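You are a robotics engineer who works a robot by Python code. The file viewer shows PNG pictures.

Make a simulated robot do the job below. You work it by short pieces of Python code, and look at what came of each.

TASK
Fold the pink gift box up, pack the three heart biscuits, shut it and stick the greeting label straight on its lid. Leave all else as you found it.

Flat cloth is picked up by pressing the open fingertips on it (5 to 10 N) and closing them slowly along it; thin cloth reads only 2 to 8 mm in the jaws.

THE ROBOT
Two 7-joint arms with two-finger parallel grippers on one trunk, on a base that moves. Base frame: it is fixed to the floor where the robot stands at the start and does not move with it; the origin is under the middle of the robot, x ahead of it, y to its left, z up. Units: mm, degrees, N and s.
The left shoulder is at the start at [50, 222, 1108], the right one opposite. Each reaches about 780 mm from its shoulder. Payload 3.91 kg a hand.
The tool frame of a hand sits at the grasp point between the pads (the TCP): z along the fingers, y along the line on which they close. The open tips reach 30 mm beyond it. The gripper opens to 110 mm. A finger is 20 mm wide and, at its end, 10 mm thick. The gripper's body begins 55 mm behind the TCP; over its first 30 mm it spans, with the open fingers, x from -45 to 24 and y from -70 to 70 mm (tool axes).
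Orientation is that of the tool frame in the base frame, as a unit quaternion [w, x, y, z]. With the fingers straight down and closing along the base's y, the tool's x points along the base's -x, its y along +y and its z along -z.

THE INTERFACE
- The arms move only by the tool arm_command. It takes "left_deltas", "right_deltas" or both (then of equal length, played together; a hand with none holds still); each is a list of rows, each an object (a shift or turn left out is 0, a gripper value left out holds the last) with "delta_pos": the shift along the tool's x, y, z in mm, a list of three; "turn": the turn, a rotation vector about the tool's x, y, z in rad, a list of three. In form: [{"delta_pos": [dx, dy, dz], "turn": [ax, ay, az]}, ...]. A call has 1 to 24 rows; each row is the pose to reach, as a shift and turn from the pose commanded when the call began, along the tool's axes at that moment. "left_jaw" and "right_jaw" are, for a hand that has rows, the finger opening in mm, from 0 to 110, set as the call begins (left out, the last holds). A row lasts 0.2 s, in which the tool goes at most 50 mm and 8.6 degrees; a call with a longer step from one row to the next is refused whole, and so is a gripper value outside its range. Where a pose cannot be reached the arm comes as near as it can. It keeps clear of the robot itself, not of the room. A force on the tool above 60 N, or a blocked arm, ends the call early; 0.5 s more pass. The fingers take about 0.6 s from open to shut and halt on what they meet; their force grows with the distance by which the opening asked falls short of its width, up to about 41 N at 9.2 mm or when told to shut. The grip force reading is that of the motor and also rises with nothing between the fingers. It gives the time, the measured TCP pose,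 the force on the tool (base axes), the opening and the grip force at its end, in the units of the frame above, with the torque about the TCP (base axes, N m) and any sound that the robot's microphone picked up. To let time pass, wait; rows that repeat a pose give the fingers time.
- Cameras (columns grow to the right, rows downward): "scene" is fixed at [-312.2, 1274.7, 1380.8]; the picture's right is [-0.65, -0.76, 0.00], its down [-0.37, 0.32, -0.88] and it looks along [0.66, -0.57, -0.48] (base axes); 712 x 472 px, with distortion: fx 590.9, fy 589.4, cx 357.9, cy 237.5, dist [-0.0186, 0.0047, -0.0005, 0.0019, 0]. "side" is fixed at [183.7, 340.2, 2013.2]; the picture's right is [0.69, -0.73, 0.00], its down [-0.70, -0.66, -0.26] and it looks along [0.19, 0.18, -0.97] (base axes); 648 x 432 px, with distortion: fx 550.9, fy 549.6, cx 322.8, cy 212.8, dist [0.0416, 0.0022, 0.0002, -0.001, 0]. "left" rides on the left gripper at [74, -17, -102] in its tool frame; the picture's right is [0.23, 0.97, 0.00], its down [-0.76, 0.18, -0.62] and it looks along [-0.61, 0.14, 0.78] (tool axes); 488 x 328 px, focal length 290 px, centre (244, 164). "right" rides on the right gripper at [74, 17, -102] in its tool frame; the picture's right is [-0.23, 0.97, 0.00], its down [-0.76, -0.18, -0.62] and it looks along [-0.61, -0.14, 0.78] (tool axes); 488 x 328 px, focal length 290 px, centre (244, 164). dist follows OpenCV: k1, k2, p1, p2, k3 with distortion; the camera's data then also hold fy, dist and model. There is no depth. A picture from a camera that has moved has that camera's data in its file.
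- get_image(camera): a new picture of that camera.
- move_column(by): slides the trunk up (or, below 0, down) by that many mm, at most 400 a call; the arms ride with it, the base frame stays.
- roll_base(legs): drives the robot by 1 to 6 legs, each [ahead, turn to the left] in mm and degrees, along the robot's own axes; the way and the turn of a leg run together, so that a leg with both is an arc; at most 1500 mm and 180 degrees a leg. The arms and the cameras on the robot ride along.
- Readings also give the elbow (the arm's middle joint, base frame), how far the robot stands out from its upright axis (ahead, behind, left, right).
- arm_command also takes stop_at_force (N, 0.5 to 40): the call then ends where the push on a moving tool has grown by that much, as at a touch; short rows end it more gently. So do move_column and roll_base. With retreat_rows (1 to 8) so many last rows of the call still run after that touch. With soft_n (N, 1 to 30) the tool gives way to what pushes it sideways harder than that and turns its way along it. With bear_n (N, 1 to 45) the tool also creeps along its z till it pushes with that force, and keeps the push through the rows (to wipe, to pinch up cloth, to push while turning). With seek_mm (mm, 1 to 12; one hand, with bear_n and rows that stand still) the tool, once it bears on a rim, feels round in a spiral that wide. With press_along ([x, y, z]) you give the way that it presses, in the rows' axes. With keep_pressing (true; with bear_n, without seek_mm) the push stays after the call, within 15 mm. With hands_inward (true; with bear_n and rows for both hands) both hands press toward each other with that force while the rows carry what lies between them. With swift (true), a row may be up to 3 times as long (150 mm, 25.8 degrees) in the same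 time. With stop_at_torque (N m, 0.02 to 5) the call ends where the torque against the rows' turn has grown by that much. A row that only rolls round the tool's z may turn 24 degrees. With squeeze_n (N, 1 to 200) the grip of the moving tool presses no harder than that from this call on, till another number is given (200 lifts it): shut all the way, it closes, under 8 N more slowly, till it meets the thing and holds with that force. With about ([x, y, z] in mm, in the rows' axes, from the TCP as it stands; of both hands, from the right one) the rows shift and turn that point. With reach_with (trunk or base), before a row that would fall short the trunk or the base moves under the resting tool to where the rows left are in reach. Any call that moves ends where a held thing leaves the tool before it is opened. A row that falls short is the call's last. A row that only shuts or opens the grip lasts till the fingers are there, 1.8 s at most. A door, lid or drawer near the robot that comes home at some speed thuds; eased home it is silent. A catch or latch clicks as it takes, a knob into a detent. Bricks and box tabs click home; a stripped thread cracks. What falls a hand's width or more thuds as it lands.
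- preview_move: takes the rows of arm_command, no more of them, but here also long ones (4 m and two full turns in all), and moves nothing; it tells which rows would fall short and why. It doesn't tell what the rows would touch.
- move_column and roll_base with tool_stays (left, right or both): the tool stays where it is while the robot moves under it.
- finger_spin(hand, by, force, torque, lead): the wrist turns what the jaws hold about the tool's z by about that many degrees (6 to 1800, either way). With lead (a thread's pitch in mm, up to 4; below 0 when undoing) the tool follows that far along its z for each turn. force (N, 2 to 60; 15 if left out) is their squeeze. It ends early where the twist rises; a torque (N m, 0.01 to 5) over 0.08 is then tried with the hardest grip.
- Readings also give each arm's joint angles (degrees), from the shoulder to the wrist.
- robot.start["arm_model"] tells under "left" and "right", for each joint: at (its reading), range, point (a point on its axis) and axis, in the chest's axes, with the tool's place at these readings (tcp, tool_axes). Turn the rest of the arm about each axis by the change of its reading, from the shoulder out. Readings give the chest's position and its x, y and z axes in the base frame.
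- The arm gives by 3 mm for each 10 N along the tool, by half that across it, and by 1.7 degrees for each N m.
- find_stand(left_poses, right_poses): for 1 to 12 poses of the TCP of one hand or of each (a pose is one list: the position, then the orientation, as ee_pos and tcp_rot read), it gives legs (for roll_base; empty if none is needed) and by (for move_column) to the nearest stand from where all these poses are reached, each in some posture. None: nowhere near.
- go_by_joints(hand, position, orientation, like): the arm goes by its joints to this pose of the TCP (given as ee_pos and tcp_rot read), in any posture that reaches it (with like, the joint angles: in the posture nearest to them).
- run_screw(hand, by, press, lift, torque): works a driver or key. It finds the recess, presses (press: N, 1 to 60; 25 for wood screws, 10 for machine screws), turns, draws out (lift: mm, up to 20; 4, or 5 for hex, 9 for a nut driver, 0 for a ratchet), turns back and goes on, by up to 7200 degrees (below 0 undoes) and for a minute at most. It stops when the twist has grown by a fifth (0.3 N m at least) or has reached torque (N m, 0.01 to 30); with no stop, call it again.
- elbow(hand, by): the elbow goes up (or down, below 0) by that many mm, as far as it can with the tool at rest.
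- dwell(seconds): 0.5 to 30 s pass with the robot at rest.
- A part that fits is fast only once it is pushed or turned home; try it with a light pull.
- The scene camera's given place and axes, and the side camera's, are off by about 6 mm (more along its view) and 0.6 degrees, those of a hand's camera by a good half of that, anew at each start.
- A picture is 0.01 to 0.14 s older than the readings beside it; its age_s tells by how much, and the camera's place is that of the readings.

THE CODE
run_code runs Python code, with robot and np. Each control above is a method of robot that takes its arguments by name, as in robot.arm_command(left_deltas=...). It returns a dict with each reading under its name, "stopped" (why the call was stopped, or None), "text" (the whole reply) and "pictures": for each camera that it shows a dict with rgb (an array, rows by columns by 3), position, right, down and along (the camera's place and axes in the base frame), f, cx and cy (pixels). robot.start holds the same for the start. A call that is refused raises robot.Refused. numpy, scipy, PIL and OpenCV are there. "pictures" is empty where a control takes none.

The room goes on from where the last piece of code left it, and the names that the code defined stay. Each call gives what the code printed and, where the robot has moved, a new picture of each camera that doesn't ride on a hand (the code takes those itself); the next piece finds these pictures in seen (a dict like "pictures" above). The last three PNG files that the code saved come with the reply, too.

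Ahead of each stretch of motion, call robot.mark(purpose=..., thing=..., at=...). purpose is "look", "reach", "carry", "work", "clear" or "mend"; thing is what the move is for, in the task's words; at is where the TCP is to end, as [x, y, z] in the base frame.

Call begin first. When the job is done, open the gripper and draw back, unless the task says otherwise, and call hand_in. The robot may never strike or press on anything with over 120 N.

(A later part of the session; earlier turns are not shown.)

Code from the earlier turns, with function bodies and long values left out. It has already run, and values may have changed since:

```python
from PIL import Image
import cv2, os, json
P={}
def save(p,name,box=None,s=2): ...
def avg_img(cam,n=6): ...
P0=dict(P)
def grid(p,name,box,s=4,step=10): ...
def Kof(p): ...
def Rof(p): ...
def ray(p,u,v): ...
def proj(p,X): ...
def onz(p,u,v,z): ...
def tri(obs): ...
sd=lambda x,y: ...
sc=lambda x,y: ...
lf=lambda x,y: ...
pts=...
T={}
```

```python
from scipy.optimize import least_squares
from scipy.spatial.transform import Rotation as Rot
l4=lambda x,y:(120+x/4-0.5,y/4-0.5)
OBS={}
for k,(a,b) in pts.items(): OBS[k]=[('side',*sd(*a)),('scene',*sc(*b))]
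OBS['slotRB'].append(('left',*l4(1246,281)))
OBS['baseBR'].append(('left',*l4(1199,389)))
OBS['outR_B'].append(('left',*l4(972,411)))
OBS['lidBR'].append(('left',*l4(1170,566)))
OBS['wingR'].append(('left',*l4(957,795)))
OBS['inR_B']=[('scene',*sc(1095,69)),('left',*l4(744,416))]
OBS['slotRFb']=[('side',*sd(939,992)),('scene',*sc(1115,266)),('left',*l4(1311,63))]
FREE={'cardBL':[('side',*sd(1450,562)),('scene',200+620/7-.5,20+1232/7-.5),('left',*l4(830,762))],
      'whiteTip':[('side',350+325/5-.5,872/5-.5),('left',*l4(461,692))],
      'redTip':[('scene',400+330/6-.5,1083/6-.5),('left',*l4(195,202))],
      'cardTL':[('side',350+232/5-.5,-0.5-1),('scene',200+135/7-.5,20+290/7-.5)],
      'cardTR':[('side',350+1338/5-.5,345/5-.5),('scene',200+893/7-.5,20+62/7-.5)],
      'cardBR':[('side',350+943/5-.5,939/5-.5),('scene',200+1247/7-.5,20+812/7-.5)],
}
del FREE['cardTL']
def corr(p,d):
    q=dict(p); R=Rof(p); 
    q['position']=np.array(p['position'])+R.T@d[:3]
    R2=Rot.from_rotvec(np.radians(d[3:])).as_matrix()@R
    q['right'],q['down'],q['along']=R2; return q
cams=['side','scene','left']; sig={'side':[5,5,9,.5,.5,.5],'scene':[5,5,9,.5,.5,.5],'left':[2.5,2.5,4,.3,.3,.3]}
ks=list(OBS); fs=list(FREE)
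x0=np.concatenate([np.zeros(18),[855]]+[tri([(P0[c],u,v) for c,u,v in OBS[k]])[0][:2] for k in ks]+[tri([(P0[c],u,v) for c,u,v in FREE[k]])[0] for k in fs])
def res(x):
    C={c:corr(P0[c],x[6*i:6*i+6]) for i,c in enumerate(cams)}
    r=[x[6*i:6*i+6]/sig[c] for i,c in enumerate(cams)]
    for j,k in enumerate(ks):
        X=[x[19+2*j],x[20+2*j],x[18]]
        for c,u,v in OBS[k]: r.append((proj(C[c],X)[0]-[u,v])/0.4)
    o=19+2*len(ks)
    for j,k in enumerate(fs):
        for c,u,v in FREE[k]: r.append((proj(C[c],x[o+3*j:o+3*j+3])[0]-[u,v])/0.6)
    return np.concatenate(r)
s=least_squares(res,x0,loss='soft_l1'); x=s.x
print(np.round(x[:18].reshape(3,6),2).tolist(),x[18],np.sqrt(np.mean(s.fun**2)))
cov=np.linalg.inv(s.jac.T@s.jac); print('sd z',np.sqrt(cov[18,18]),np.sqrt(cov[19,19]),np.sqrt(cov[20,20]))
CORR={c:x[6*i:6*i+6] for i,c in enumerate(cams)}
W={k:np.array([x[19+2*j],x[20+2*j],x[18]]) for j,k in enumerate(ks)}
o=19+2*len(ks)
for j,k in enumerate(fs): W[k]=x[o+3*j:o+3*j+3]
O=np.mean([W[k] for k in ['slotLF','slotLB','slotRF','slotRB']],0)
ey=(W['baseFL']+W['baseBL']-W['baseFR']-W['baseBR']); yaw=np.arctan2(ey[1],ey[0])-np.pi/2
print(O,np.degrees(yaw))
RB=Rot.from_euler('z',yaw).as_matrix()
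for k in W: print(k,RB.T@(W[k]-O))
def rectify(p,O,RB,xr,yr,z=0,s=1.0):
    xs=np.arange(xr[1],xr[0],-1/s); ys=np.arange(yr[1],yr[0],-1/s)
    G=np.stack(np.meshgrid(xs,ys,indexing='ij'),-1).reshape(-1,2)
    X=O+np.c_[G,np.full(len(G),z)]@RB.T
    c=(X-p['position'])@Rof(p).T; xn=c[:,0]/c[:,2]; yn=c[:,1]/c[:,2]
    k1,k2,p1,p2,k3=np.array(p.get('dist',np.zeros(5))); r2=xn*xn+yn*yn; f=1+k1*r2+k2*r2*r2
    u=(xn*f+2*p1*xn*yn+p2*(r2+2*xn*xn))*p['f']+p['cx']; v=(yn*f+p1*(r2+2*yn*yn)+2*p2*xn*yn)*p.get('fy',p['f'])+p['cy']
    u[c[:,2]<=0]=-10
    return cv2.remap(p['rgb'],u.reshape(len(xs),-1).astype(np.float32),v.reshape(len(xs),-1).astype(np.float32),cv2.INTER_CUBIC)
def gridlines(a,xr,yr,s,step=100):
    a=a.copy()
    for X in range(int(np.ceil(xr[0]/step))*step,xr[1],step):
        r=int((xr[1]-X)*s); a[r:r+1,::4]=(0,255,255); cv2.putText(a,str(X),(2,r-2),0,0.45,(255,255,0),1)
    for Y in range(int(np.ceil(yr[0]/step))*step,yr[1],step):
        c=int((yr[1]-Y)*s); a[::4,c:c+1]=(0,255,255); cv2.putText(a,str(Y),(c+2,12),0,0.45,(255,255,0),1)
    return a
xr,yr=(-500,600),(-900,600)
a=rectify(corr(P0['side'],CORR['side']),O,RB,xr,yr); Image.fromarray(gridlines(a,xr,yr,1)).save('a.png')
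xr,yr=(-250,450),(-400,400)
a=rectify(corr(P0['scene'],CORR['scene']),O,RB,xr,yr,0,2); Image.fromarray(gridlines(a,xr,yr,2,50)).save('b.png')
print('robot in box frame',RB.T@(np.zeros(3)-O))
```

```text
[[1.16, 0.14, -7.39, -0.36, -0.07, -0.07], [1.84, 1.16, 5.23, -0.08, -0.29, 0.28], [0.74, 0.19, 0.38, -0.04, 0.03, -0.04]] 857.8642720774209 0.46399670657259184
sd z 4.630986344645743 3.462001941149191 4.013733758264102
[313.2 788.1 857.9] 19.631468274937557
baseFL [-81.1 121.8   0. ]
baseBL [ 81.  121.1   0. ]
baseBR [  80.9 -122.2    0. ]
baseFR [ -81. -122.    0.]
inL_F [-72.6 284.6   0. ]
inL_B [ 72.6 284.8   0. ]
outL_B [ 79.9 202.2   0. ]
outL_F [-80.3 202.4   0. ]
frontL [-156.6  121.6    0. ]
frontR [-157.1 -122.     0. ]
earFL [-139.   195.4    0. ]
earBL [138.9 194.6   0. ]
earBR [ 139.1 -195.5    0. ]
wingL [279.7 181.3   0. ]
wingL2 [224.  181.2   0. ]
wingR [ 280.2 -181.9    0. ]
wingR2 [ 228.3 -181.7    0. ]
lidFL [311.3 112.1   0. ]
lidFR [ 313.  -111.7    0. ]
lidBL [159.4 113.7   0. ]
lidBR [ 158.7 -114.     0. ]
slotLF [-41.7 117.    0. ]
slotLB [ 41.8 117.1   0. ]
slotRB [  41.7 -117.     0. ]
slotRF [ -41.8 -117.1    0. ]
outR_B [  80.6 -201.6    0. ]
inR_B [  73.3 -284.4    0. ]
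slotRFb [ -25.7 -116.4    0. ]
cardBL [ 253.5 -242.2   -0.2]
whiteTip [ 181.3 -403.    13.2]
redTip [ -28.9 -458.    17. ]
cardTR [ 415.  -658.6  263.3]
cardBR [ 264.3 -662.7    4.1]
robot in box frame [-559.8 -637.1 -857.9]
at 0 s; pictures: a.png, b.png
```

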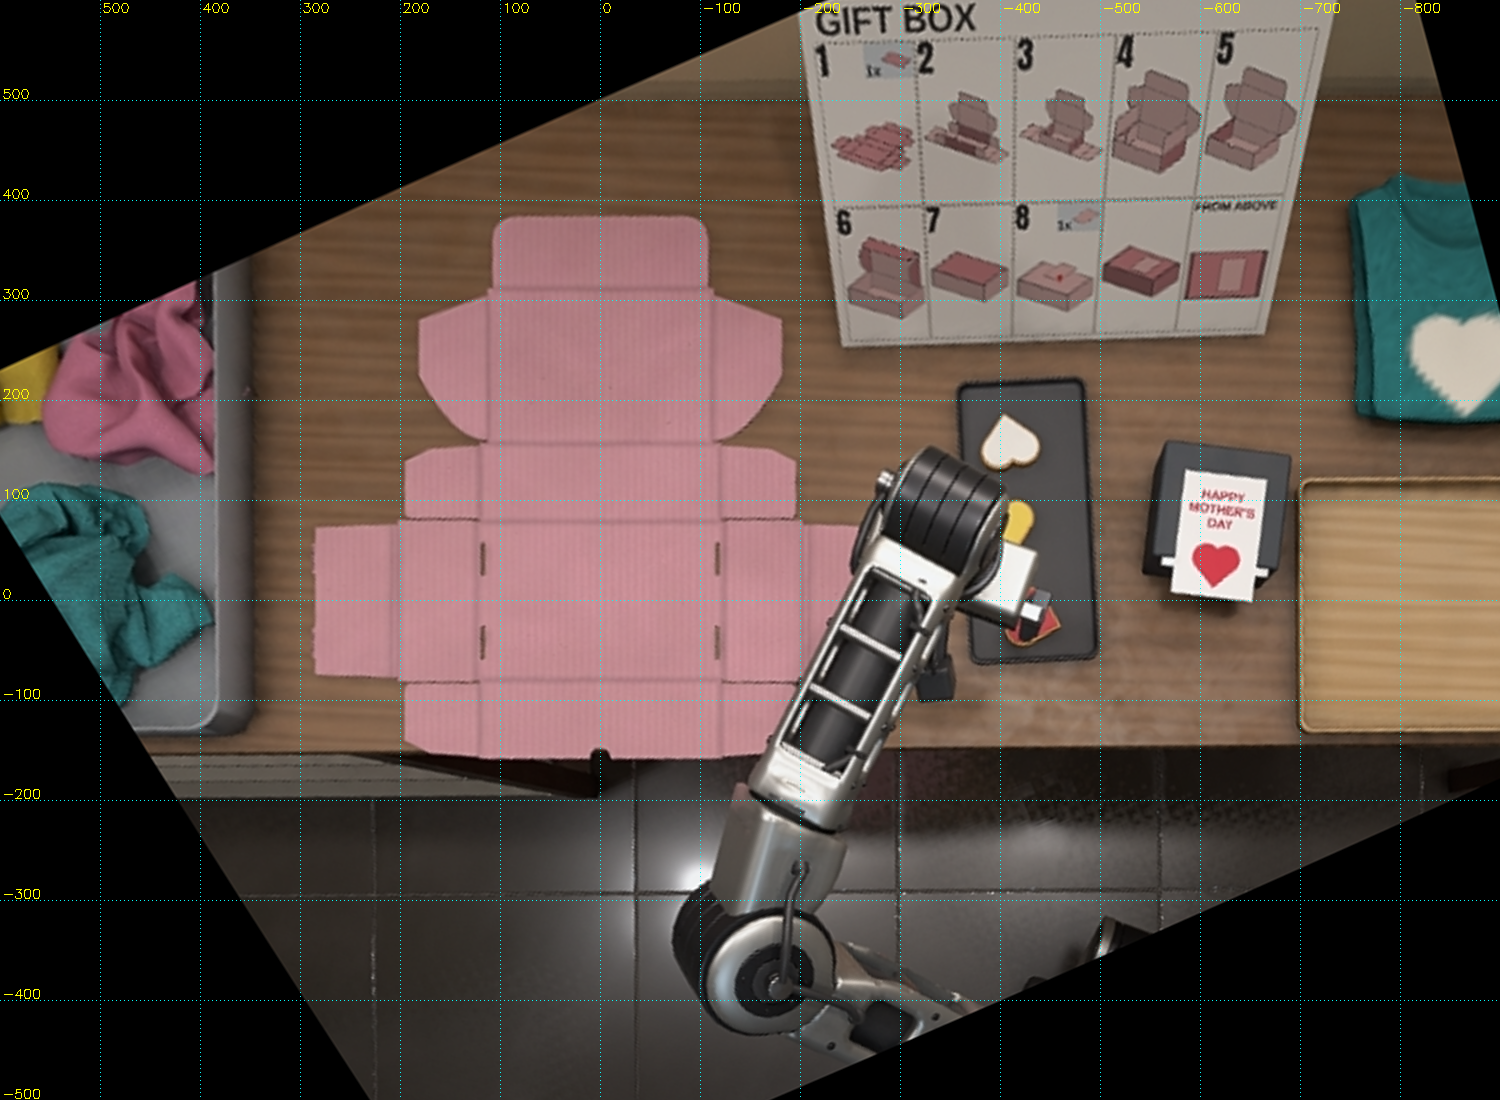

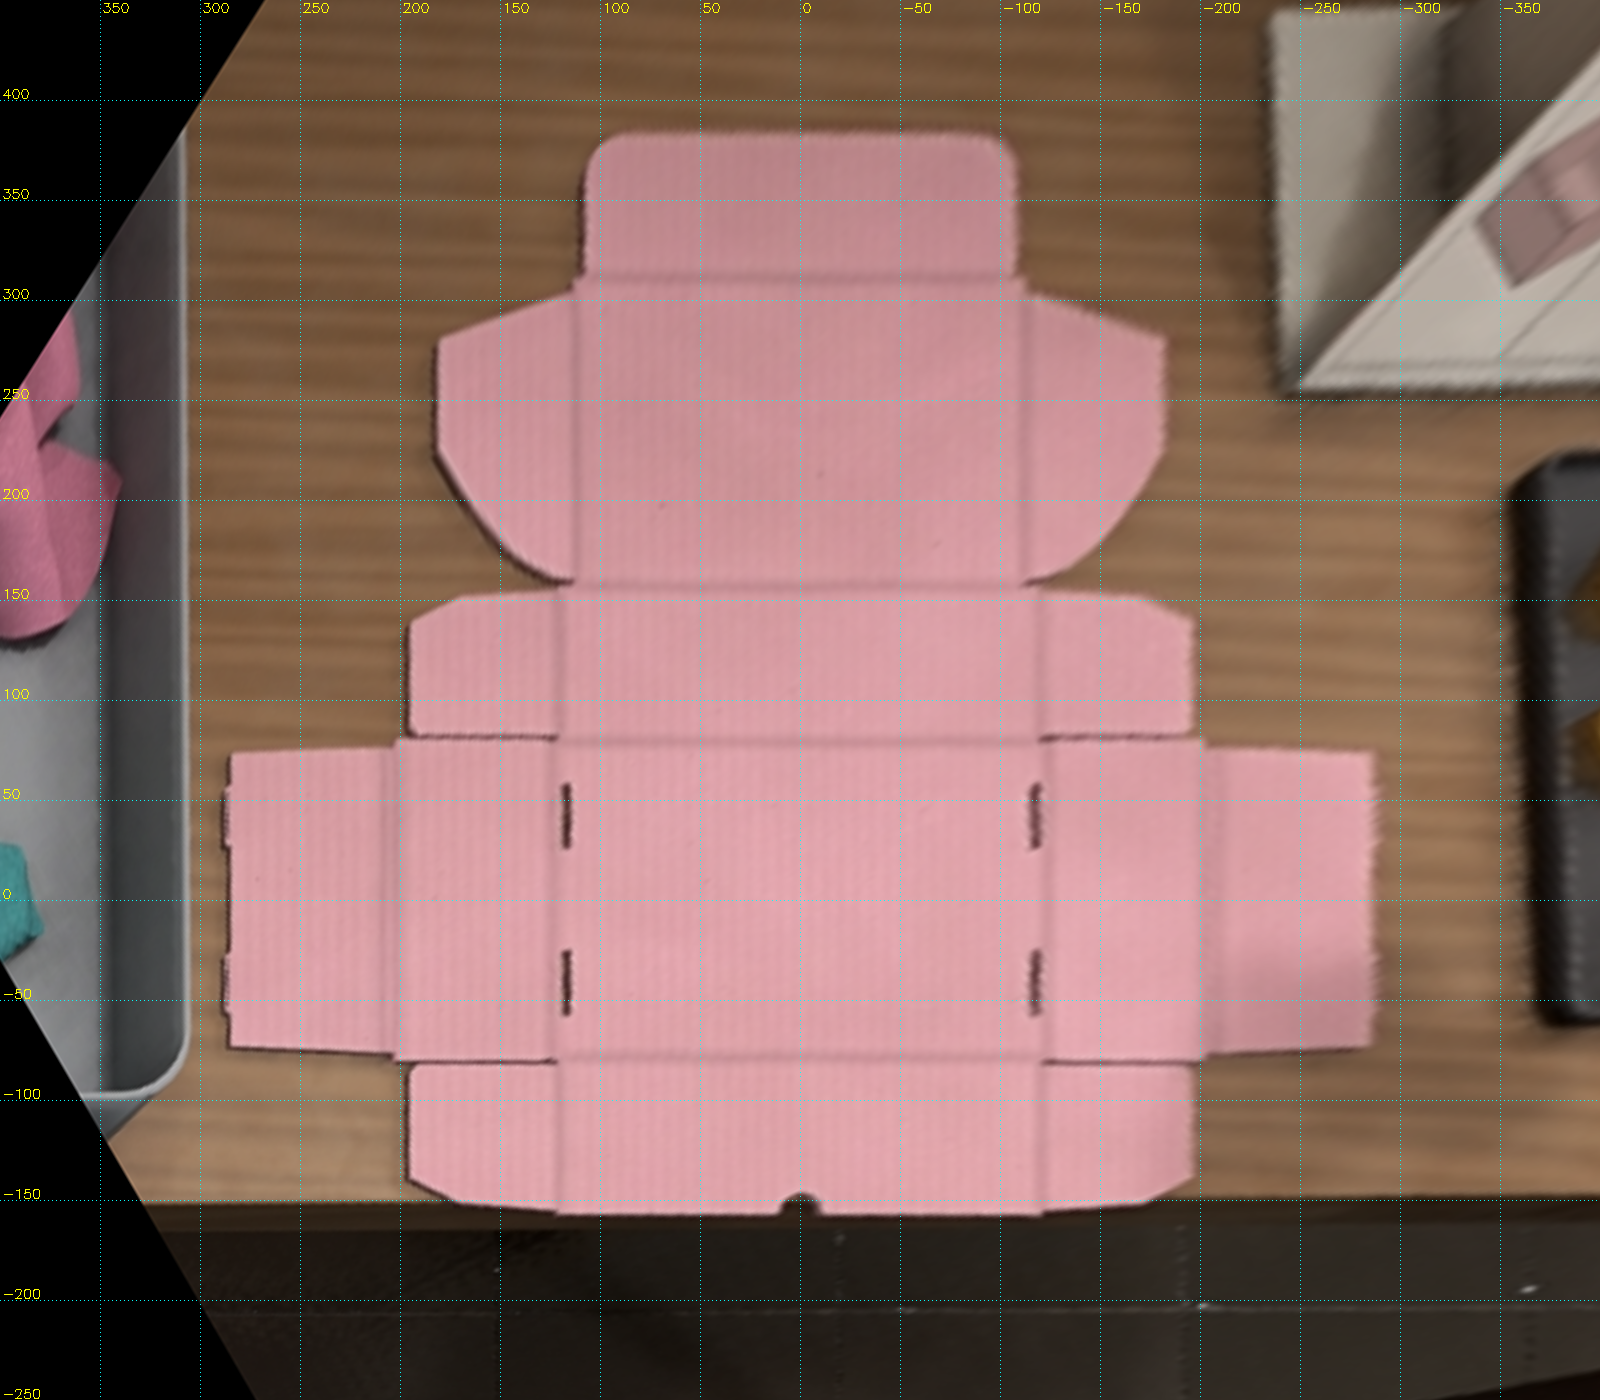

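```python
AM=robot.start['arm_model']
def U(v): v=np.array(v,float); return v/np.linalg.norm(v)
def rv(v): return Rot.from_rotvec(v).as_matrix()
def Rx(a): return rv([np.radians(a),0,0])
def Ry(a): return rv([0,np.radians(a),0])
def Rz(a): return rv([0,0,np.radians(a)])
def rodr(ax,a):
    K=np.array([[0,-ax[2],ax[1]],[ax[2],0,-ax[0]],[-ax[1],ax[0],0]]); return np.eye(3)+np.sin(a)*K+(1-np.cos(a))*K@K
MOD={h:dict(at=np.array(AM[h]['at']),pt=np.array(AM[h]['point']),ax=np.array([U(a) for a in AM[h]['axis']]),tcp=np.array(AM[h]['tcp']),R=Rot.from_matrix(np.array(AM[h]['tool_axes']).T).as_matrix(),rng=np.array(AM[h]['range'])) for h in AM}
def fk(h,q,full=False):
    m=MOD[h];R=np.eye(3);t=np.zeros(3);ps=[];axs=[]
    for i in range(7):
        p=R@m['pt'][i]+t;a=R@m['ax'][i];ps.append(p);axs.append(a)
        D=rodr(a,np.radians(q[i]-m['at'][i]));R=D@R;t=D@(t-p)+p
    p=R@m['tcp']+t;Rt=R@m['R']
    return (p,Rt,np.array(ps),np.array(axs)) if full else (p,Rt)
def ik(h,p,R,q0,it=60,center=0.05):
    m=MOD[h];q=np.array(q0,float);lo,hi=m['rng'].T;mid=(lo+hi)/2;half=(hi-lo)/2
    for k in range(it):
        pp,RR,ps,axs=fk(h,q,True)
        e=np.r_[(p-pp)/200,Rot.from_matrix(R@RR.T).as_rotvec()]
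        J=np.r_[np.cross(axs,pp-ps).T/200,axs.T]
        Ji=J.T@np.linalg.inv(J@J.T+1e-3*np.eye(6))
        g=-((q-mid)/half)**5*center*(1 if k<it-8 else 0)
        dq=Ji@e+(np.eye(7)-Ji@J)@g*3
        n=np.abs(dq).max()
        if n>0.25: dq*=0.25/n
        q=np.clip(q+np.degrees(dq),lo+1,hi-1)
    pp,RR=fk(h,q)
    return q,np.linalg.norm(p-pp),np.degrees(Rot.from_matrix(R@RR.T).magnitude())
for h in MOD:
    m=MOD[h];print(h,np.linalg.norm(m['pt'][3]-m['pt'][1]),np.linalg.norm(m['pt'][5]-m['pt'][3]),np.linalg.norm(m['tcp']-m['pt'][5]))
    print(fk(h,np.array([0,0,0,2,0,0,0.]),True)[2], fk(h,np.array([0,0,0,2,0,0,0.]))[1])
tob=lambda X:RB.T@(np.array(X,float)-O)
tow=lambda X:O+RB@np.array(X,float)
cS=lambda p:corr(p,CORR['side']); cC=lambda p:corr(p,CORR['scene'])
print('leg foot',tob(onz(cS(P0['side']),172,257,0)))
print('cabinet foot',tob(onz(cS(P0['side']),150,247,0)))
print('right leg foot',tob(onz(cC(P0['scene']),529,332,0)))
# bin rim, label block
for n,(a,b) in {'binrim':((48,150),(243,436)),}.items():
    print(n,tob(tri([(cS(P0['side']),*a),(cC(P0['scene']),*b)])[0]))
print(tob(P0['scene']['position']),tob(P0['side']['position']))
save(P0['side'],'a.png',(430,195,550,315),10)
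save(P0['scene'],'b.png',(390,105,500,185),12)
```

```text
left 298.32212455666104 288.70557666938123 190.00013157890183
[[  50.   157.8    0. ]
 [  50.   222.2    0. ]
 [  50.   222.2  -89.3]
 [  70.   222.2 -297.7]
 [  53.2  222.1 -390.5]
 [  60.1  222.1 -586.2]
 [  62.1  222.2 -641.2]] [[-1. -0.  0.]
 [-0.  1. -0.]
 [-0. -0. -1.]]
right 298.2796003752184 288.7629650768949 190.00023684195764
[[  50.  -157.8    0. ]
 [  50.  -222.2    0. ]
 [  50.  -222.2  -89.3]
 [  69.9 -222.2 -297.6]
 [  53.1 -222.2 -390.4]
 [  60.  -222.3 -586.2]
 [  61.9 -222.3 -641.2]] [[-1.  0.  0.]
 [ 0.  1.  0.]
 [-0.  0. -1.]]
leg foot [-140.5  286.4 -857.9]
cabinet foot [-139.4  378.6 -857.9]
right leg foot [ -117.8 -1196.6  -857.9]
binrim [-101.3  340.7   38.9]
[-425.6  668.4  522.9] [-272.5 -378.4 1155.3]
at 0 s; pictures: a.png, b.png
```

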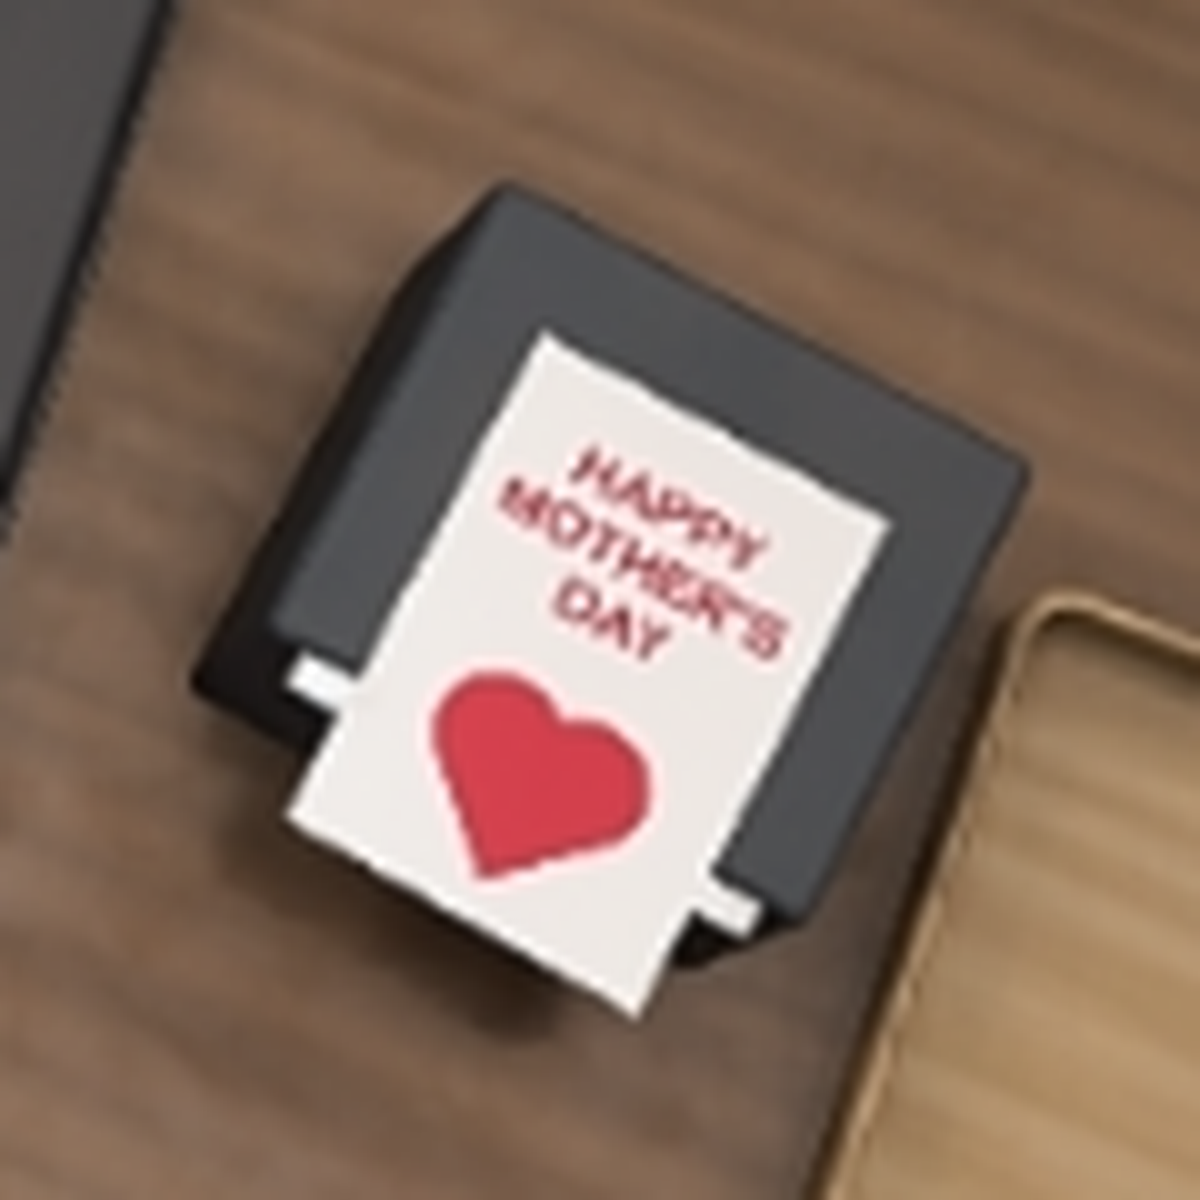

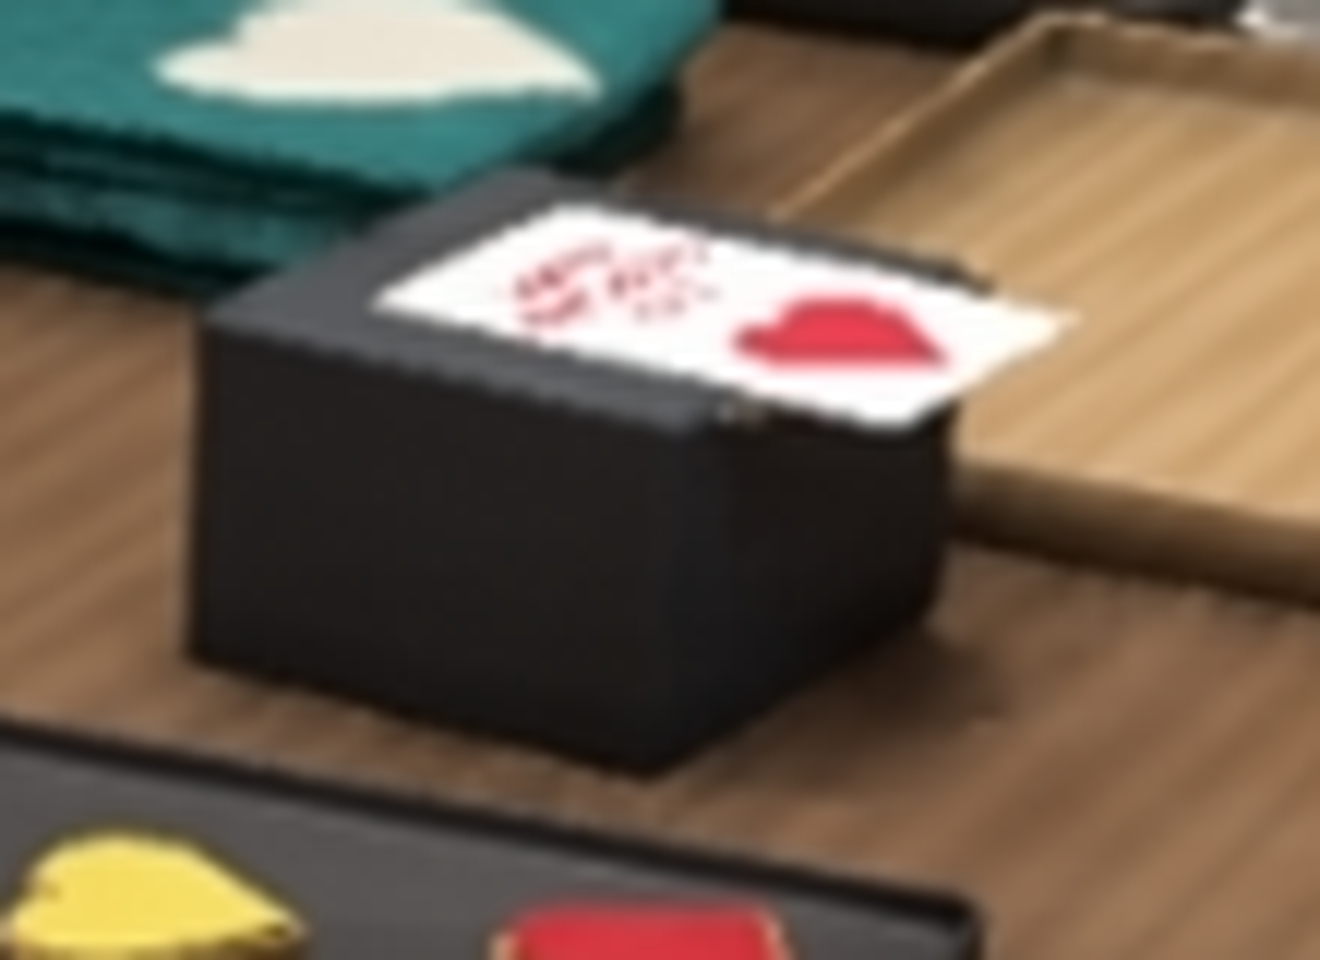

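```python
def ori(z,x):
    z=U(z);x=np.array(x,float);x=U(x-z*(x@z));return np.c_[x,np.cross(z,x),z]
cs=lambda a:np.cos(np.radians(a)); sn=lambda a:np.sin(np.radians(a))
def interp(a,b,n):
    (p0,R0),(p1,R1)=a,b;w=Rot.from_matrix(R1@R0.T).as_rotvec()
    return [(np.array(p0)+(np.array(p1)-p0)*t,rv(w*t)@R0) for t in np.linspace(0,1,n+1)[1:]]
def follow(h,keys,chest,q0,verbose=True,Rc=np.eye(3)):
    q=np.array(q0,float);p,R=fk(h,q);cur=(Rc@p+chest,Rc@R);worst=0;out=[]
    for name,p,R in keys:
        n=int(max(np.linalg.norm(cur[0]-p)/50,np.degrees(Rot.from_matrix(R@cur[1].T).magnitude())/12,1))
        we=0
        for pp,RR in interp(cur,(np.array(p,float),R),n):
            q,e,a=ik(h,Rc.T@(pp-chest),Rc.T@RR,q,it=20);we=max(we,e+3*a)
        cur=(np.array(p,float),R);ps=fk(h,q,True)[2]@Rc.T+chest
        mg=np.min(np.minimum(q-MOD[h]['rng'][:,0],MOD[h]['rng'][:,1]-q))
        out.append((name,we,mg))
        if verbose: print(f'{name:10s} err {we:5.1f} marg {mg:4.0f}',np.round(q),'elb',np.round(ps[3]),'wr',np.round(ps[5]))
    return out
def fw(a,xc=-79,y=90,r=78): return np.array([xc-r*cs(a),y,r*sn(a)]),ori([cs(a),0,-sn(a)],[0,1,0])
DN=ori([0,0,-1],[-1,0,0])
LK=[('pre',[-200,90,20],fw(10)[1]),('fw0',*fw(8)),('fw60',*fw(60)),('fw125',*fw(125)),('ramp',[-160,90,150],fw(100)[1]),('fw90',*fw(90,-110)),
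    ('up',[-110,120,160],fw(90)[1]),('ear',[-60,170,70],DN),('scoop',[-30,230,45],ori([0,-cs(45),-sn(45)],[-1,0,0])),('roll',[-30,60,170],DN),('sq',[-30,40,45],DN)]
def wg(a,b,xc=0,s=165): 
    Rl=Ry(-a); return np.array([xc,-112,0])+Rl@np.array([s,-55*cs(b),55*sn(b)]),Rl@ori([0,cs(b),-sn(b)],[-1,0,0])
RK=[('hold',[0,-70,30],DN),('prew',[165,-230,80],wg(0,25)[1]),('wing',*wg(0,25)),('w45',*wg(45,15,30)),('w100',*wg(105,0,49)),('ear',[60,-170,70],DN),('scoop',[-30,-290,45],ori([0,cs(45),-sn(45)],[-1,0,0])),('roll',[-30,-100,170],DN),('sq',[-30,-110,45],DN),
    ('bis',[150,-410,35],DN),('bis2',[-25,-430,35],DN),('label',[0,-600,80],ori([cs(15),0,-sn(15)],[0,-1,0])),('lab2',[-80,-60,110],ori([cs(25),0,-sn(25)],[0,-1,0]))]
for ch in [(-480,-60,250),(-480,-60,350)]:
    print(ch)
    follow('left',LK,np.array(ch,float),MOD['left']['at']); print()
    follow('right',RK,np.array(ch,float),MOD['right']['at'])
```

```text
(-480, -60, 250)
pre        err 338.2 marg    1 [ -65.  146.   34.  143.  -29. -114.   26.] elb [-194.  319.  342.] wr [-237.  109.  149.]
fw0        err 322.2 marg    1 [ -65.  146.   34.  143.  -31. -114.   28.] elb [-194.  319.  342.] wr [-238.  110.  148.]
fw60       err 249.2 marg    2 [-52. 143.  46. 142.  61. -62.  19.] elb [-228.  331.  390.] wr [-213.   90.  232.]
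fw125      err 143.2 marg    1 [-65. 146.  53.  72. 139. -95. -54.] elb [-193.  315.  347.] wr [ 65. 200. 291.]
ramp       err  42.2 marg    7 [-46. 140.  57. 121. 128. -78. -25.] elb [-252.  340.  410.] wr [-127.   90.  337.]
fw90       err   0.0 marg    4 [-53. 143.  51. 120. 110. -64. -21.] elb [-223.  327.  388.] wr [-110.   90.  268.]
up         err   0.0 marg   10 [-42. 137.  53. 118. 120. -76. -30.] elb [-268.  354.  411.] wr [-110.  120.  350.]
ear        err   0.0 marg   10 [-51. 137.  41. 110. 112. -64.  49.] elb [-245.  356.  380.] wr [-60. 170. 260.]
scoop      err   0.0 marg    1 [-65. 118.  40.  87. 155. -61.  -9.] elb [-286.  419.  300.] wr [-30. 364. 179.]
roll       err  36.3 marg    1 [-58. 146.  67.  95. 117. -83.  58.] elb [-208.  313.  380.] wr [-25.  90. 363.]
sq         err  89.0 marg    1 [-65. 146.  59.  98. 107. -67.  64.] elb [-193.  314.  349.] wr [-22.  97. 268.]

hold       err   0.0 marg   34 [  94.   11. -102.   78.  -83.   80. -114.] elb [-135. -321.  268.] wr [ -0. -70. 220.]
prew       err  73.8 marg    1 [  79.   14.  -51.    7.  -63.   93. -171.] elb [-141. -340.  207.] wr [ 139. -398.  164.]
wing       err  81.5 marg    1 [  74.    7.  -48.    7.  -66.   85. -171.] elb [-141. -306.  179.] wr [ 138. -331.  108.]
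w45        err 110.7 marg    1 [  55.   14.  -12.   52.  -85.   82. -171.] elb [-181. -348.  100.] wr [ 102. -349.  162.]
w100       err 242.5 marg    1 [  36.    3.   11.   87.  -87.  101. -171.] elb [-240. -302.   21.] wr [   7. -357.  159.]
ear        err 207.2 marg   27 [  94.   21.  -95.   70.  -85.   88. -132.] elb [-146. -372.  268.] wr [  60. -170.  260.]
scoop      err   0.0 marg   12 [  63.   64.  -67.   94.  -60.   70. -160.] elb [-294. -541.  189.] wr [ -30. -424.  179.]
roll       err   0.0 marg   22 [ 108.   19.  -93.   87.  -73.   93. -112.] elb [-155. -359.  337.] wr [ -30. -100.  360.]
sq         err   0.0 marg   34 [  97.   21. -102.   92.  -84.   81. -110.] elb [-147. -370.  279.] wr [ -30. -110.  235.]
bis        err  45.4 marg    1 [  88.   21.  -92.   17.  -88.   87. -171.] elb [-145. -369.  238.] wr [ 141. -406.  225.]
bis2       err   0.0 marg   20 [  89.   66.  -93.   93.  -91.   86. -152.] elb [-289. -545.  246.] wr [ -25. -430.  225.]
label      err 107.3 marg    1 [ 127.  102. -142.   96. -163.   -1. -171.] elb [-460. -576.  208.] wr [-184. -600.  129.]
lab2       err 136.3 marg   16 [ 124.   -5. -125.  128. -133.   88. -125.] elb [-179. -239.  405.] wr [-252.  -60.  190.]
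(-480, -60, 350)
pre        err 557.9 marg    1 [ -65.  146.   31.  143.  -62. -114.   -3.] elb [-194.  320.  441.] wr [-239.  116.  242.]
fw0        err 823.8 marg    1 [ -65.  146.   38.  137. -124. -114.  -72.] elb [-193.  318.  443.] wr [-204.  101.  254.]
fw60       err 331.0 marg    1 [ -65.  146.   37.  136. -143.   62. -145.] elb [-194.  319.  443.] wr [-202.  102.  252.]
fw125      err 404.1 marg    1 [ -65.  146.   73.   78.  -53.   90. -171.] elb [-194.  313.  454.] wr [ 33. 135. 470.]
ramp       err 306.8 marg    1 [ -65.  136.   65.  124.  -74.   75. -171.] elb [-222.  357.  438.] wr [-128.   94.  366.]
fw90       err  92.6 marg    1 [ -65.  146.   46.  118.  -86.   54. -171.] elb [-193.  317.  445.] wr [-106.   94.  284.]
up         err  95.8 marg    1 [ -65.  133.   61.  121.  -81.   73. -171.] elb [-232.  370.  432.] wr [-110.  120.  353.]
ear        err  65.3 marg    3 [ -63.  142.   35.  107.  -77.   49. -126.] elb [-207.  336.  445.] wr [-60. 170. 260.]
scoop      err 221.0 marg    1 [ -65.  117.   49.   84.  -23.   56. -171.] elb [-291.  422.  400.] wr [-19. 372. 320.]
roll       err  75.5 marg    1 [ -65.  146.   61.   99.  -71.   71. -119.] elb [-193.  314.  450.] wr [-25.  92. 374.]
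sq         err 173.4 marg    1 [ -65.  146.   48.   97.  -77.   52. -113.] elb [-193.  316.  446.] wr [-16. 130. 315.]

hold       err   0.0 marg   32 [  81.    9. -103.   72.  -94.   74. -116.] elb [-137. -311.  301.] wr [ -0. -70. 220.]
prew       err 120.1 marg    5 [  67.   17.  -48.   17.  -65.   87. -167.] elb [-159. -354.  248.] wr [ 119. -388.  177.]
wing       err 138.4 marg    5 [  62.   11.  -47.   17.  -66.   80. -167.] elb [-164. -324.  223.] wr [ 109. -330.  128.]
w45        err 164.5 marg    1 [  53.   13.  -17.   37.  -79.   79. -171.] elb [-186. -341.  189.] wr [ 101. -349.  162.]
w100       err 294.8 marg    1 [  29.    4.    9.   77.  -88.  100. -171.] elb [-270. -307.   99.] wr [   8. -357.  159.]
ear        err 256.5 marg   36 [  83.   20.  -96.   67.  -93.   79. -132.] elb [-146. -365.  313.] wr [  60. -170.  260.]
scoop      err   0.0 marg    2 [  48.   58.  -63.   85.  -65.   65. -170.] elb [-294. -524.  241.] wr [ -30. -424.  179.]
roll       err   0.0 marg   26 [  93.   20.  -93.   91.  -87.   89. -109.] elb [-144. -365.  366.] wr [ -30. -100.  360.]
sq         err   0.0 marg   39 [  83.   20. -102.   88.  -97.   76. -110.] elb [-146. -364.  309.] wr [ -30. -110.  235.]
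bis        err  78.9 marg    1 [  77.   14.  -90.    3.  -88.   77. -171.] elb [-143. -333.  286.] wr [ 130. -406.  226.]
bis2       err 467.4 marg    1 [  65.  -22.  -92.    3.  -90.   82. -171.] elb [-186. -152.  237.] wr [ 58. -49. 124.]
label      err 864.3 marg    1 [  69.  -22.  -95.    3.  -95.   76. -171.] elb [-180. -152.  252.] wr [ 72. -49. 156.]
lab2       err 920.3 marg    1 [  92.  -22. -100.    3. -101.   74. -171.] elb [-161. -152.  356.] wr [108. -49. 365.]
at 0 s; pictures: none, as the robot has not moved
```

```python
Z0={}
for h in MOD:
    p,R,ps,axs=fk(h,np.zeros(7),True); Z0[h]=(p,R,ps,np.round(axs)); print(h,p,np.round(R).tolist(),ps.round().tolist(),np.round(axs).tolist())
```

```text
left [  50.1  222.1 -775.7] [[-1.0, -0.0, 0.0], [-0.0, 1.0, -0.0], [-0.0, -0.0, -1.0]] [[50.0, 158.0, 0.0], [50.0, 222.0, 0.0], [50.0, 222.0, -89.0], [70.0, 222.0, -298.0], [50.0, 222.0, -390.0], [50.0, 222.0, -586.0], [50.0, 222.0, -641.0]] [[0.0, -1.0, 0.0], [1.0, 0.0, 0.0], [-0.0, 0.0, 1.0], [0.0, -1.0, 0.0], [0.0, 0.0, 1.0], [0.0, -1.0, 0.0], [-0.0, 0.0, 1.0]]
right [  50.  -222.3 -775.7] [[-1.0, 0.0, 0.0], [0.0, 1.0, 0.0], [-0.0, 0.0, -1.0]] [[50.0, -158.0, 0.0], [50.0, -222.0, 0.0], [50.0, -222.0, -89.0], [70.0, -222.0, -298.0], [50.0, -222.0, -390.0], [50.0, -222.0, -586.0], [50.0, -222.0, -641.0]] [[0.0, -1.0, 0.0], [-1.0, 0.0, -0.0], [-0.0, 0.0, -1.0], [-0.0, -1.0, 0.0], [-0.0, -0.0, -1.0], [-0.0, -1.0, 0.0], [0.0, 0.0, -1.0]]
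at 0 s; pictures: none, as the robot has not moved
```

```python
import warnings; warnings.filterwarnings('ignore')
E0=np.array([20,0,-297.7]);F0=np.array([-20,0,-288.]);R00=np.diag([-1.,1,-1])
q4s=np.linspace(8.0,170,800);d4s=np.array([np.linalg.norm(E0+Ry(-a)@F0) for a in q4s])
PSI=np.radians(np.arange(0,360,4.))
wrap=lambda a:(a+180)%360-180
def allik(h,p,R):
    sg=1 if h=='left' else -1;S=np.array([50,sg*222.2,0]);w=p-190*R[:,2]-S;d=np.linalg.norm(w)
    if d>d4s[0] or d<d4s[-1]: return np.zeros((0,7)),np.zeros((0,3))
    q4=np.interp(-d,-d4s,q4s);w0=E0+Ry(-q4)@F0
    A=Rot.align_vectors([U(w)],[U(w0)])[0]
    Rs=Rot.from_rotvec(PSI[:,None]*U(w))*A
    e=Rs.as_euler('YXZ',degrees=True);e2=np.c_[e[:,0]+180,180-e[:,1],e[:,2]+180]
    Rw=(Rs*Rot.from_matrix(Ry(-q4))).inv()*Rot.from_matrix(R@R00.T)
    z=Rw.as_euler('ZYZ',degrees=True);z2=np.c_[z[:,0]+180,-z[:,1],z[:,2]+180]
    el=S+Rs.apply(E0);Q=[];EL=[]
    for a in (e,e2):
        for b in (z,z2):
            Q.append(wrap(np.c_[-a[:,0],sg*a[:,1],sg*a[:,2],np.full(len(a),q4),sg*b[:,0],-b[:,1],sg*b[:,2]]));EL.append(el)
    Q=np.concatenate(Q);EL=np.concatenate(EL)
    return Q,EL
def margin(h,Q): r=MOD[h]['rng'];return np.minimum(Q-r[:,0],r[:,1]-Q).min(-1)
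def feas(h,p,R,chest,Rc=np.eye(3)):
    Q,EL=allik(h,Rc.T@(np.array(p,float)-chest),Rc.T@R)
    if len(Q)==0: return Q,EL,np.zeros(0)
    m=margin(h,Q);sg=1 if h=='left' else -1
    EB=EL@Rc.T+chest
    ok=(m>0)&((sg*EL[:,1]>190)|(EL[:,0]>230))&((EB[:,0]<-215)|(EB[:,2]>90))
    return Q[ok],EB[ok],m[ok]
def dp(h,keys,chest,q0=None,verbose=True,Rc=np.eye(3)):
    path=[];names=[]
    cur=None
    if q0 is not None:
        p,R=fk(h,q0);cur=(Rc@p+chest,Rc@R)
    for name,p,R in keys:
        if cur is None: seg=[(np.array(p,float),R)]
        else:
            n=int(max(np.linalg.norm(cur[0]-p)/40,np.degrees(Rot.from_matrix(R@cur[1].T).magnitude())/8,1));seg=interp(cur,(np.array(p,float),R),n)
        path+=seg;names+=['']*(len(seg)-1)+[name];cur=seg[-1]
    Qs=[];C=None;B=[];Es=[];Ms=[]
    prev=None if q0 is None else np.array([q0]);C=None if q0 is None else np.zeros(1)
    for i,(p,R) in enumerate(path):
        Q,EB,m=feas(h,p,R,chest,Rc)
        if len(Q)==0:
            if verbose: print('no solution at',i,[n for n in names[i:] if n][0],p)
            return None
        c=(np.maximum(0,30-m)/10)**2
        if prev is None: C=c;B.append(None)
        else:
            D=((Q[:,None]-prev[None])**2).sum(-1)/400+C[None];b=D.argmin(1);C=D.min(1)+c;B.append(b)
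        Qs.append(Q);Es.append(EB);Ms.append(m);prev=Q
    j=C.argmin();cost=C[j];sol=[]
    for i in range(len(path)-1,-1,-1):
        sol.append((Qs[i][j],Es[i][j],Ms[i][j]))
        if B[i] is not None: j=B[i][j]
    sol=sol[::-1];mm=99;jump=0;last=q0
    for n,(q,e,m) in zip(names,sol):
        mm=min(mm,m)
        if last is not None: jump=max(jump,np.abs(q-last).max())
        last=q
        if n:
            if verbose: print(f'{n:8s} marg {mm:3.0f} jump {jump:3.0f}',np.round(q),'elb',np.round(e))
            mm=99;jump=0
    return cost,sol
for h in MOD:
    p,R=fk(h,MOD[h]['at']);Q,_=allik(h,p,R);print(np.abs(Q-MOD[h]['at']).max(1).min())
ch=np.array([-500,-60,250.])
flip=lambda K:[(n,p,R@Rz(180)) for n,p,R in K]
print('L camera left');dp('left',LK[:7],ch)
print('L camera right');dp('left',flip(LK[:7]),ch)
print('L rest');dp('left',LK[7:],ch)
print('L rest flipped');dp('left',flip(LK[7:]),ch)
ch=np.array([-460,-60,250.])
print('R');dp('right',RK[:9],ch)
print('R flip');dp('right',flip(RK[:9]),ch)
```

```text
1.839675481227438
0.3309480683761592
L camera left
no solution at 0 pre [-200.   90.   20.]
L camera right
no solution at 0 pre [-200.   90.   20.]
L rest
ear      marg  34 jump   0 [ 109.   50. -113.  105.  100.  -79.   51.] elb [-253.  379.  310.]
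scoop    marg  28 jump  10 [ 86.  65. -98.  81. 136. -70.   3.] elb [-307.  424.  237.]
roll     marg  30 jump  15 [ 119.   28. -110.   89.  115.  -85.   55.] elb [-209.  286.  375.]
sq       marg  33 jump   5 [ 103.   26. -111.   91.  102.  -75.   62.] elb [-180.  276.  306.]
L rest flipped
ear      marg  34 jump   0 [ 109.   50. -113.  105.  -80.   79.   51.] elb [-253.  379.  310.]
scoop    marg  35 jump  10 [ 86.  65. -98.  81. -44.  70.   3.] elb [-307.  424.  237.]
roll     marg  30 jump  15 [ 119.   28. -110.   89.  -65.   85.   55.] elb [-209.  286.  375.]
sq       marg  33 jump   5 [ 103.   26. -111.   91.  -78.   75.   62.] elb [-180.  276.  306.]
R
no solution at 8 prew [ 165. -230.   80.]
R flip
no solution at 8 prew [ 165. -230.   80.]
at 0 s; pictures: none, as the robot has not moved
```

```python
LK=[('pre',[-190,90,25],fw(22)[1]),('fw0',*fw(22)),('fw60',*fw(60)),('fw125',*fw(125)),('ramp',[-190,90,150],fw(100)[1]),('fw90',*fw(90,-110)),
    ('up',[-110,120,160],fw(90)[1]),('ear',[0,100,70],DN),('scoop',[-30,230,45],ori([0,-cs(45),-sn(45)],[-1,0,0])),('roll',[-30,40,170],DN),('sq',[-30,40,45],DN)]
RK=[('hold',[0,-70,30],DN),('prew',[135,-230,80],wg(0,25)[1]),('wing',*wg(0,25,-30)),('w45',*wg(45,15,20)),('w100',*wg(105,0,49)),('ear',[40,-170,70],DN),('scoop',[-30,-290,45],ori([0,cs(45),-sn(45)],[-1,0,0])),('roll',[-30,-100,170],DN),('sq',[-30,-110,45],DN),
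    ('bis',[150,-410,35],DN),('bis2',[-25,-430,35],DN)]
def score(ch,hd,show=False):
    Rc=Rz(hd);ms=[]
    for h,K in (('left',LK),('right',RK)):
        for n,p,R in K:
            Q,E,m=feas(h,p,R,ch,Rc)
            if len(Q): m=m[Q[:,1]<100]
            ms.append(m.max() if len(m) else -20)
            if show: print(h,n,round(ms[-1]),end='; ')
    ms=np.array(ms);return (np.maximum(0,30-ms)**2).sum(),ms.min()
import time;t=time.time();res_=[]
for X in (-440,-470,-500):
  for Y in (-120,-50,20):
    for Z in (270,320,370):
      for hd in (0,12,24):
        res_.append((*score(np.array([X,Y,Z],float),hd),X,Y,Z,hd))
res_.sort();print(time.time()-t)
for r in res_[:12]: print(np.round(r))
score(np.array(res_[0][2:5],float),res_[0][5],True)
```

```text
4.993766784667969
[ 525.   16. -440.   20.  370.   12.]
[ 614.   17. -470.  -50.  370.   12.]
[ 768.   15. -470. -120.  370.   12.]
[ 822.   10. -440. -120.  370.   24.]
[ 864.   13. -440.  -50.  370.   12.]
[ 992.   10. -470.   20.  320.   12.]
[1000.   14. -440.   20.  320.   12.]
[1248.   10. -440. -120.  370.   12.]
[1249.    9. -470.  -50.  320.   12.]
[1427.    9. -500. -120.  320.   12.]
[1469.    0. -440.  -50.  370.   24.]
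[1516.    8. -470.   20.  270.   12.]
left pre 23; left fw0 25; left fw60 19; left fw125 16; left ramp 23; left fw90 36; left up 30; left ear 32; left scoop 51; left roll 26; left sq 25; right hold 40; right prew 28; right wing 34; right w45 55; right w100 48; right ear 42; right scoop 46; right roll 24; right sq 30; right bis 40; right bis2 50;
at 0 s; pictures: none, as the robot has not moved
```

```python
def quat(R): x,y,z,w=Rot.from_matrix(R).as_quat(); return [w,x,y,z]
def rmat(q): return Rot.from_quat([q[1],q[2],q[3],q[0]]).as_matrix()
def fs_test(h,p,R,ch,hd):
    Rc=Rz(hd);pp=Rc.T@(np.array(p,float)-ch)+np.array([0,0,1108.5]);RR=Rc.T@R
    r=robot.find_stand(**{h+'_poses':[[float(v) for v in list(pp)+quat(RR)]]})
    return r
def tipose(tip,R,off=0): # TCP for a given pad-tip point; off = its tool-y offset
    return np.array(tip,float)-R@np.array([0,off,30.])
R22=fw(22)[1];print(R22)
ch=np.array([-470,-50,360.]);hd=11
r=fs_test('left',tipose([-165,90,-6],R22,25*np.sign(-R22[2,1])),R22,ch,hd);print({k:v for k,v in r.items() if k!='pictures'})
for n,p,R in LK[:5]:
    print(n,fs_test('left',p,R,ch,hd)['text'][:200])
```

```text
[[ 0.   0.4  0.9]
 [ 1.  -0.   0. ]
 [ 0.   0.9 -0.4]]
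{'stopped': None, 'text': 'legs: [[0.0, -90.0], [75.0, 0.0], [0.0, 90.0]]\nby: 0.0', 'legs': [[0.0, -90.0], [75.0, 0.0], [0.0, 90.0]], 'by': 0.0}
pre legs: [[0.0, -90.0], [75.0, 0.0], [0.0, 90.0]]
by: 0.0
fw0 legs: []
by: 0.0
fw60 legs: []
by: 0.0
fw125 legs: [[0.0, -45.0], [106.1, 0.0], [0.0, 45.0]]
by: 0.0
ramp legs: []
by: 0.0
at 0 s; pictures: scene, side
```

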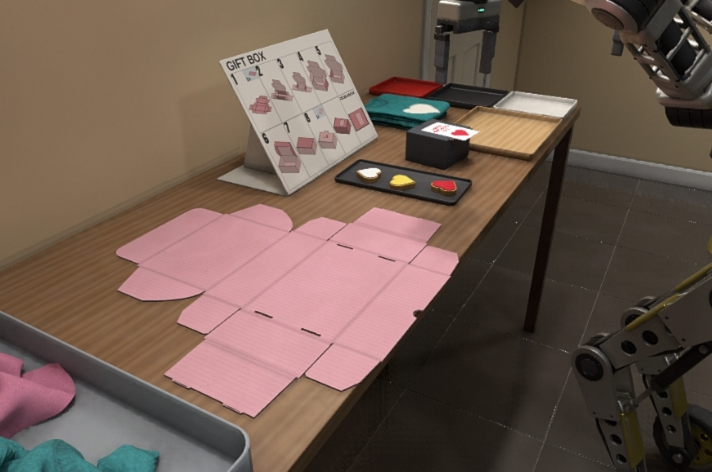

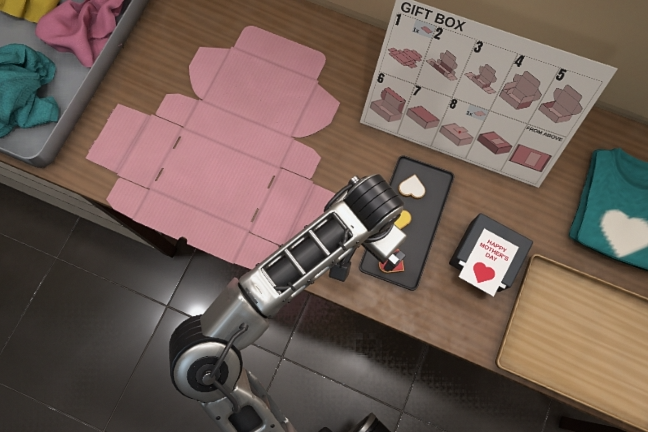

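```python
t=time.time()
def ok_(h,p,R,ch,hd):
    try: r=fs_test(h,p,R,np.array(ch,float),hd)
    except Exception as e: return 'E'
    return 'Y' if (r.get('legs')==[] and not r.get('by')) else '.'
for pitch in (22,35):
  Rp=fw(pitch)[1]
  for X in (-470,-500):
    for hd in (0,11):
      print(pitch,X,hd,[ok_('left',tipose([-168,95,-6],Rp,-25),Rp,(X,Y,360),hd) for Y in (-20,-60,-100,-140)],round(time.time()-t))
```

```text
22 -470 0 ['.', '.', 'Y', 'Y'] 1
22 -470 11 ['.', '.', 'Y', 'Y'] 2
22 -500 0 ['.', 'Y', 'Y', 'Y'] 2
22 -500 11 ['Y', 'Y', 'Y', 'Y'] 3
35 -470 0 ['.', 'Y', 'Y', 'Y'] 4
35 -470 11 ['Y', 'Y', 'Y', 'Y'] 5
35 -500 0 ['Y', 'Y', 'Y', 'Y'] 6
35 -500 11 ['Y', 'Y', 'Y', 'Y'] 7
at 0 s; pictures: scene, side
```

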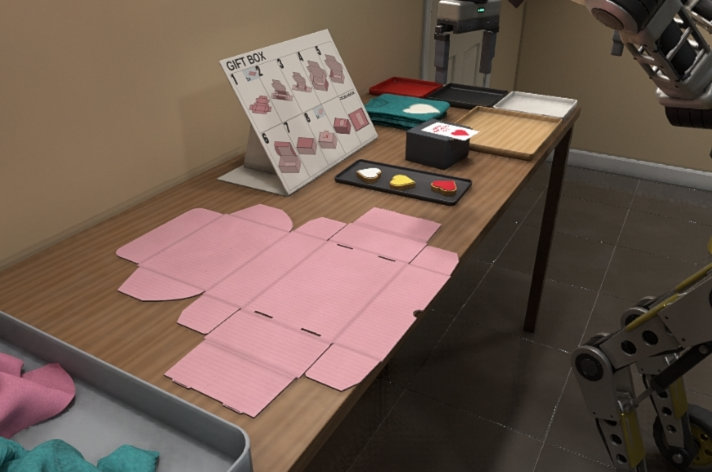

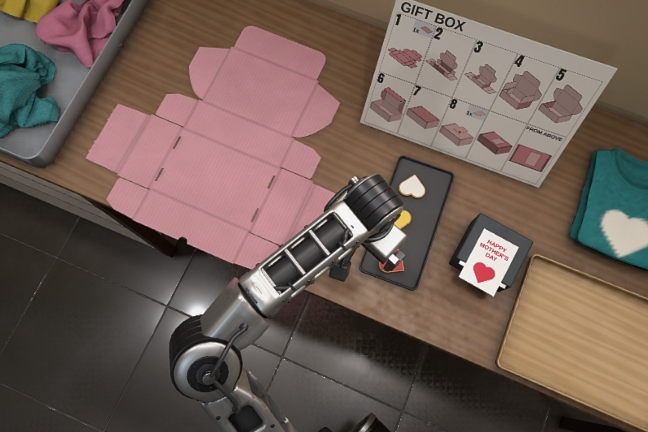

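```python
ch=np.array([-470,-60,360.]);hd=11;Rc=Rz(hd)
R35=fw(35)[1];VL=fw(90)[1]
LK=[('ready',[-195,90,110],fw(45)[1]),('pre',tipose([-168,90,-8],R35,-25),R35),('sc',tipose([-150,90,12],R35,-25),R35),('p60',tipose([-105,90,50],fw(65)[1],-25),fw(65)[1]),('p120',tipose([-48,90,45],VL,-25),VL),('pinch',[-79,90,78],VL),('ramp',[-190,90,150],fw(100)[1]),('fw90',*fw(90,-110)),
    ('up',[-110,120,160],fw(90)[1]),('ear',[0,100,70],DN),('scoop',[-30,230,45],ori([0,-cs(45),-sn(45)],[-1,0,0])),('roll',[-30,40,170],DN),('sq',[-30,40,45],DN)]
RK=[('ready',[-50,-70,170],DN),('hold',[-50,-70,30],DN),('prew',[135,-230,80],wg(0,25)[1]),('wing',*wg(0,25,-30)),('w45',*wg(45,15,20)),('w100',*wg(105,0,49)),('ear',[40,-170,70],DN),('scoop',[-30,-290,45],ori([0,cs(45),-sn(45)],[-1,0,0])),('roll',[-30,-100,170],DN),('sq',[-30,-110,45],DN),
    ('bis',[150,-410,35],DN),('bis2',[-25,-430,35],DN)]
cl,sl=dp('left',LK,ch,Rc=Rc);print()
cr,sr=dp('right',RK,ch,Rc=Rc)
for nm,xx in (('cam right',[0,-1,0]),('cam left',[0,1,0])):
    print(nm)
    dp('right',[('dn',[-50,-300,150],DN),('label',[0,-600,80],ori([cs(5),0,-sn(5)],xx)),('lab2',[-60,-150,110],ori([cs(25),0,-sn(25)],xx))],ch,Rc=Rc)
def jpath(h,q0,q1):
    for t in np.linspace(0,1,9):
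        p,R,ps,_=fk(h,q0+(q1-q0)*t,True);print('  ',np.round(p),np.round(R[:,2],1),'elb',np.round(ps[3]))
print('left');jpath('left',MOD['left']['at'],sl[0][0]);print('right');jpath('right',MOD['right']['at'],sr[0][0])
```

```text
no solution at 0 ready [-195.   90.  110.]
Traceback (most recent call last):
  File "code13", line 8, in <module>
    cl,sl=dp('left',LK,ch,Rc=Rc);print()
    ^^^^^
TypeError: cannot unpack non-iterable NoneType object
at 0 s; pictures: none, as the robot has not moved
```

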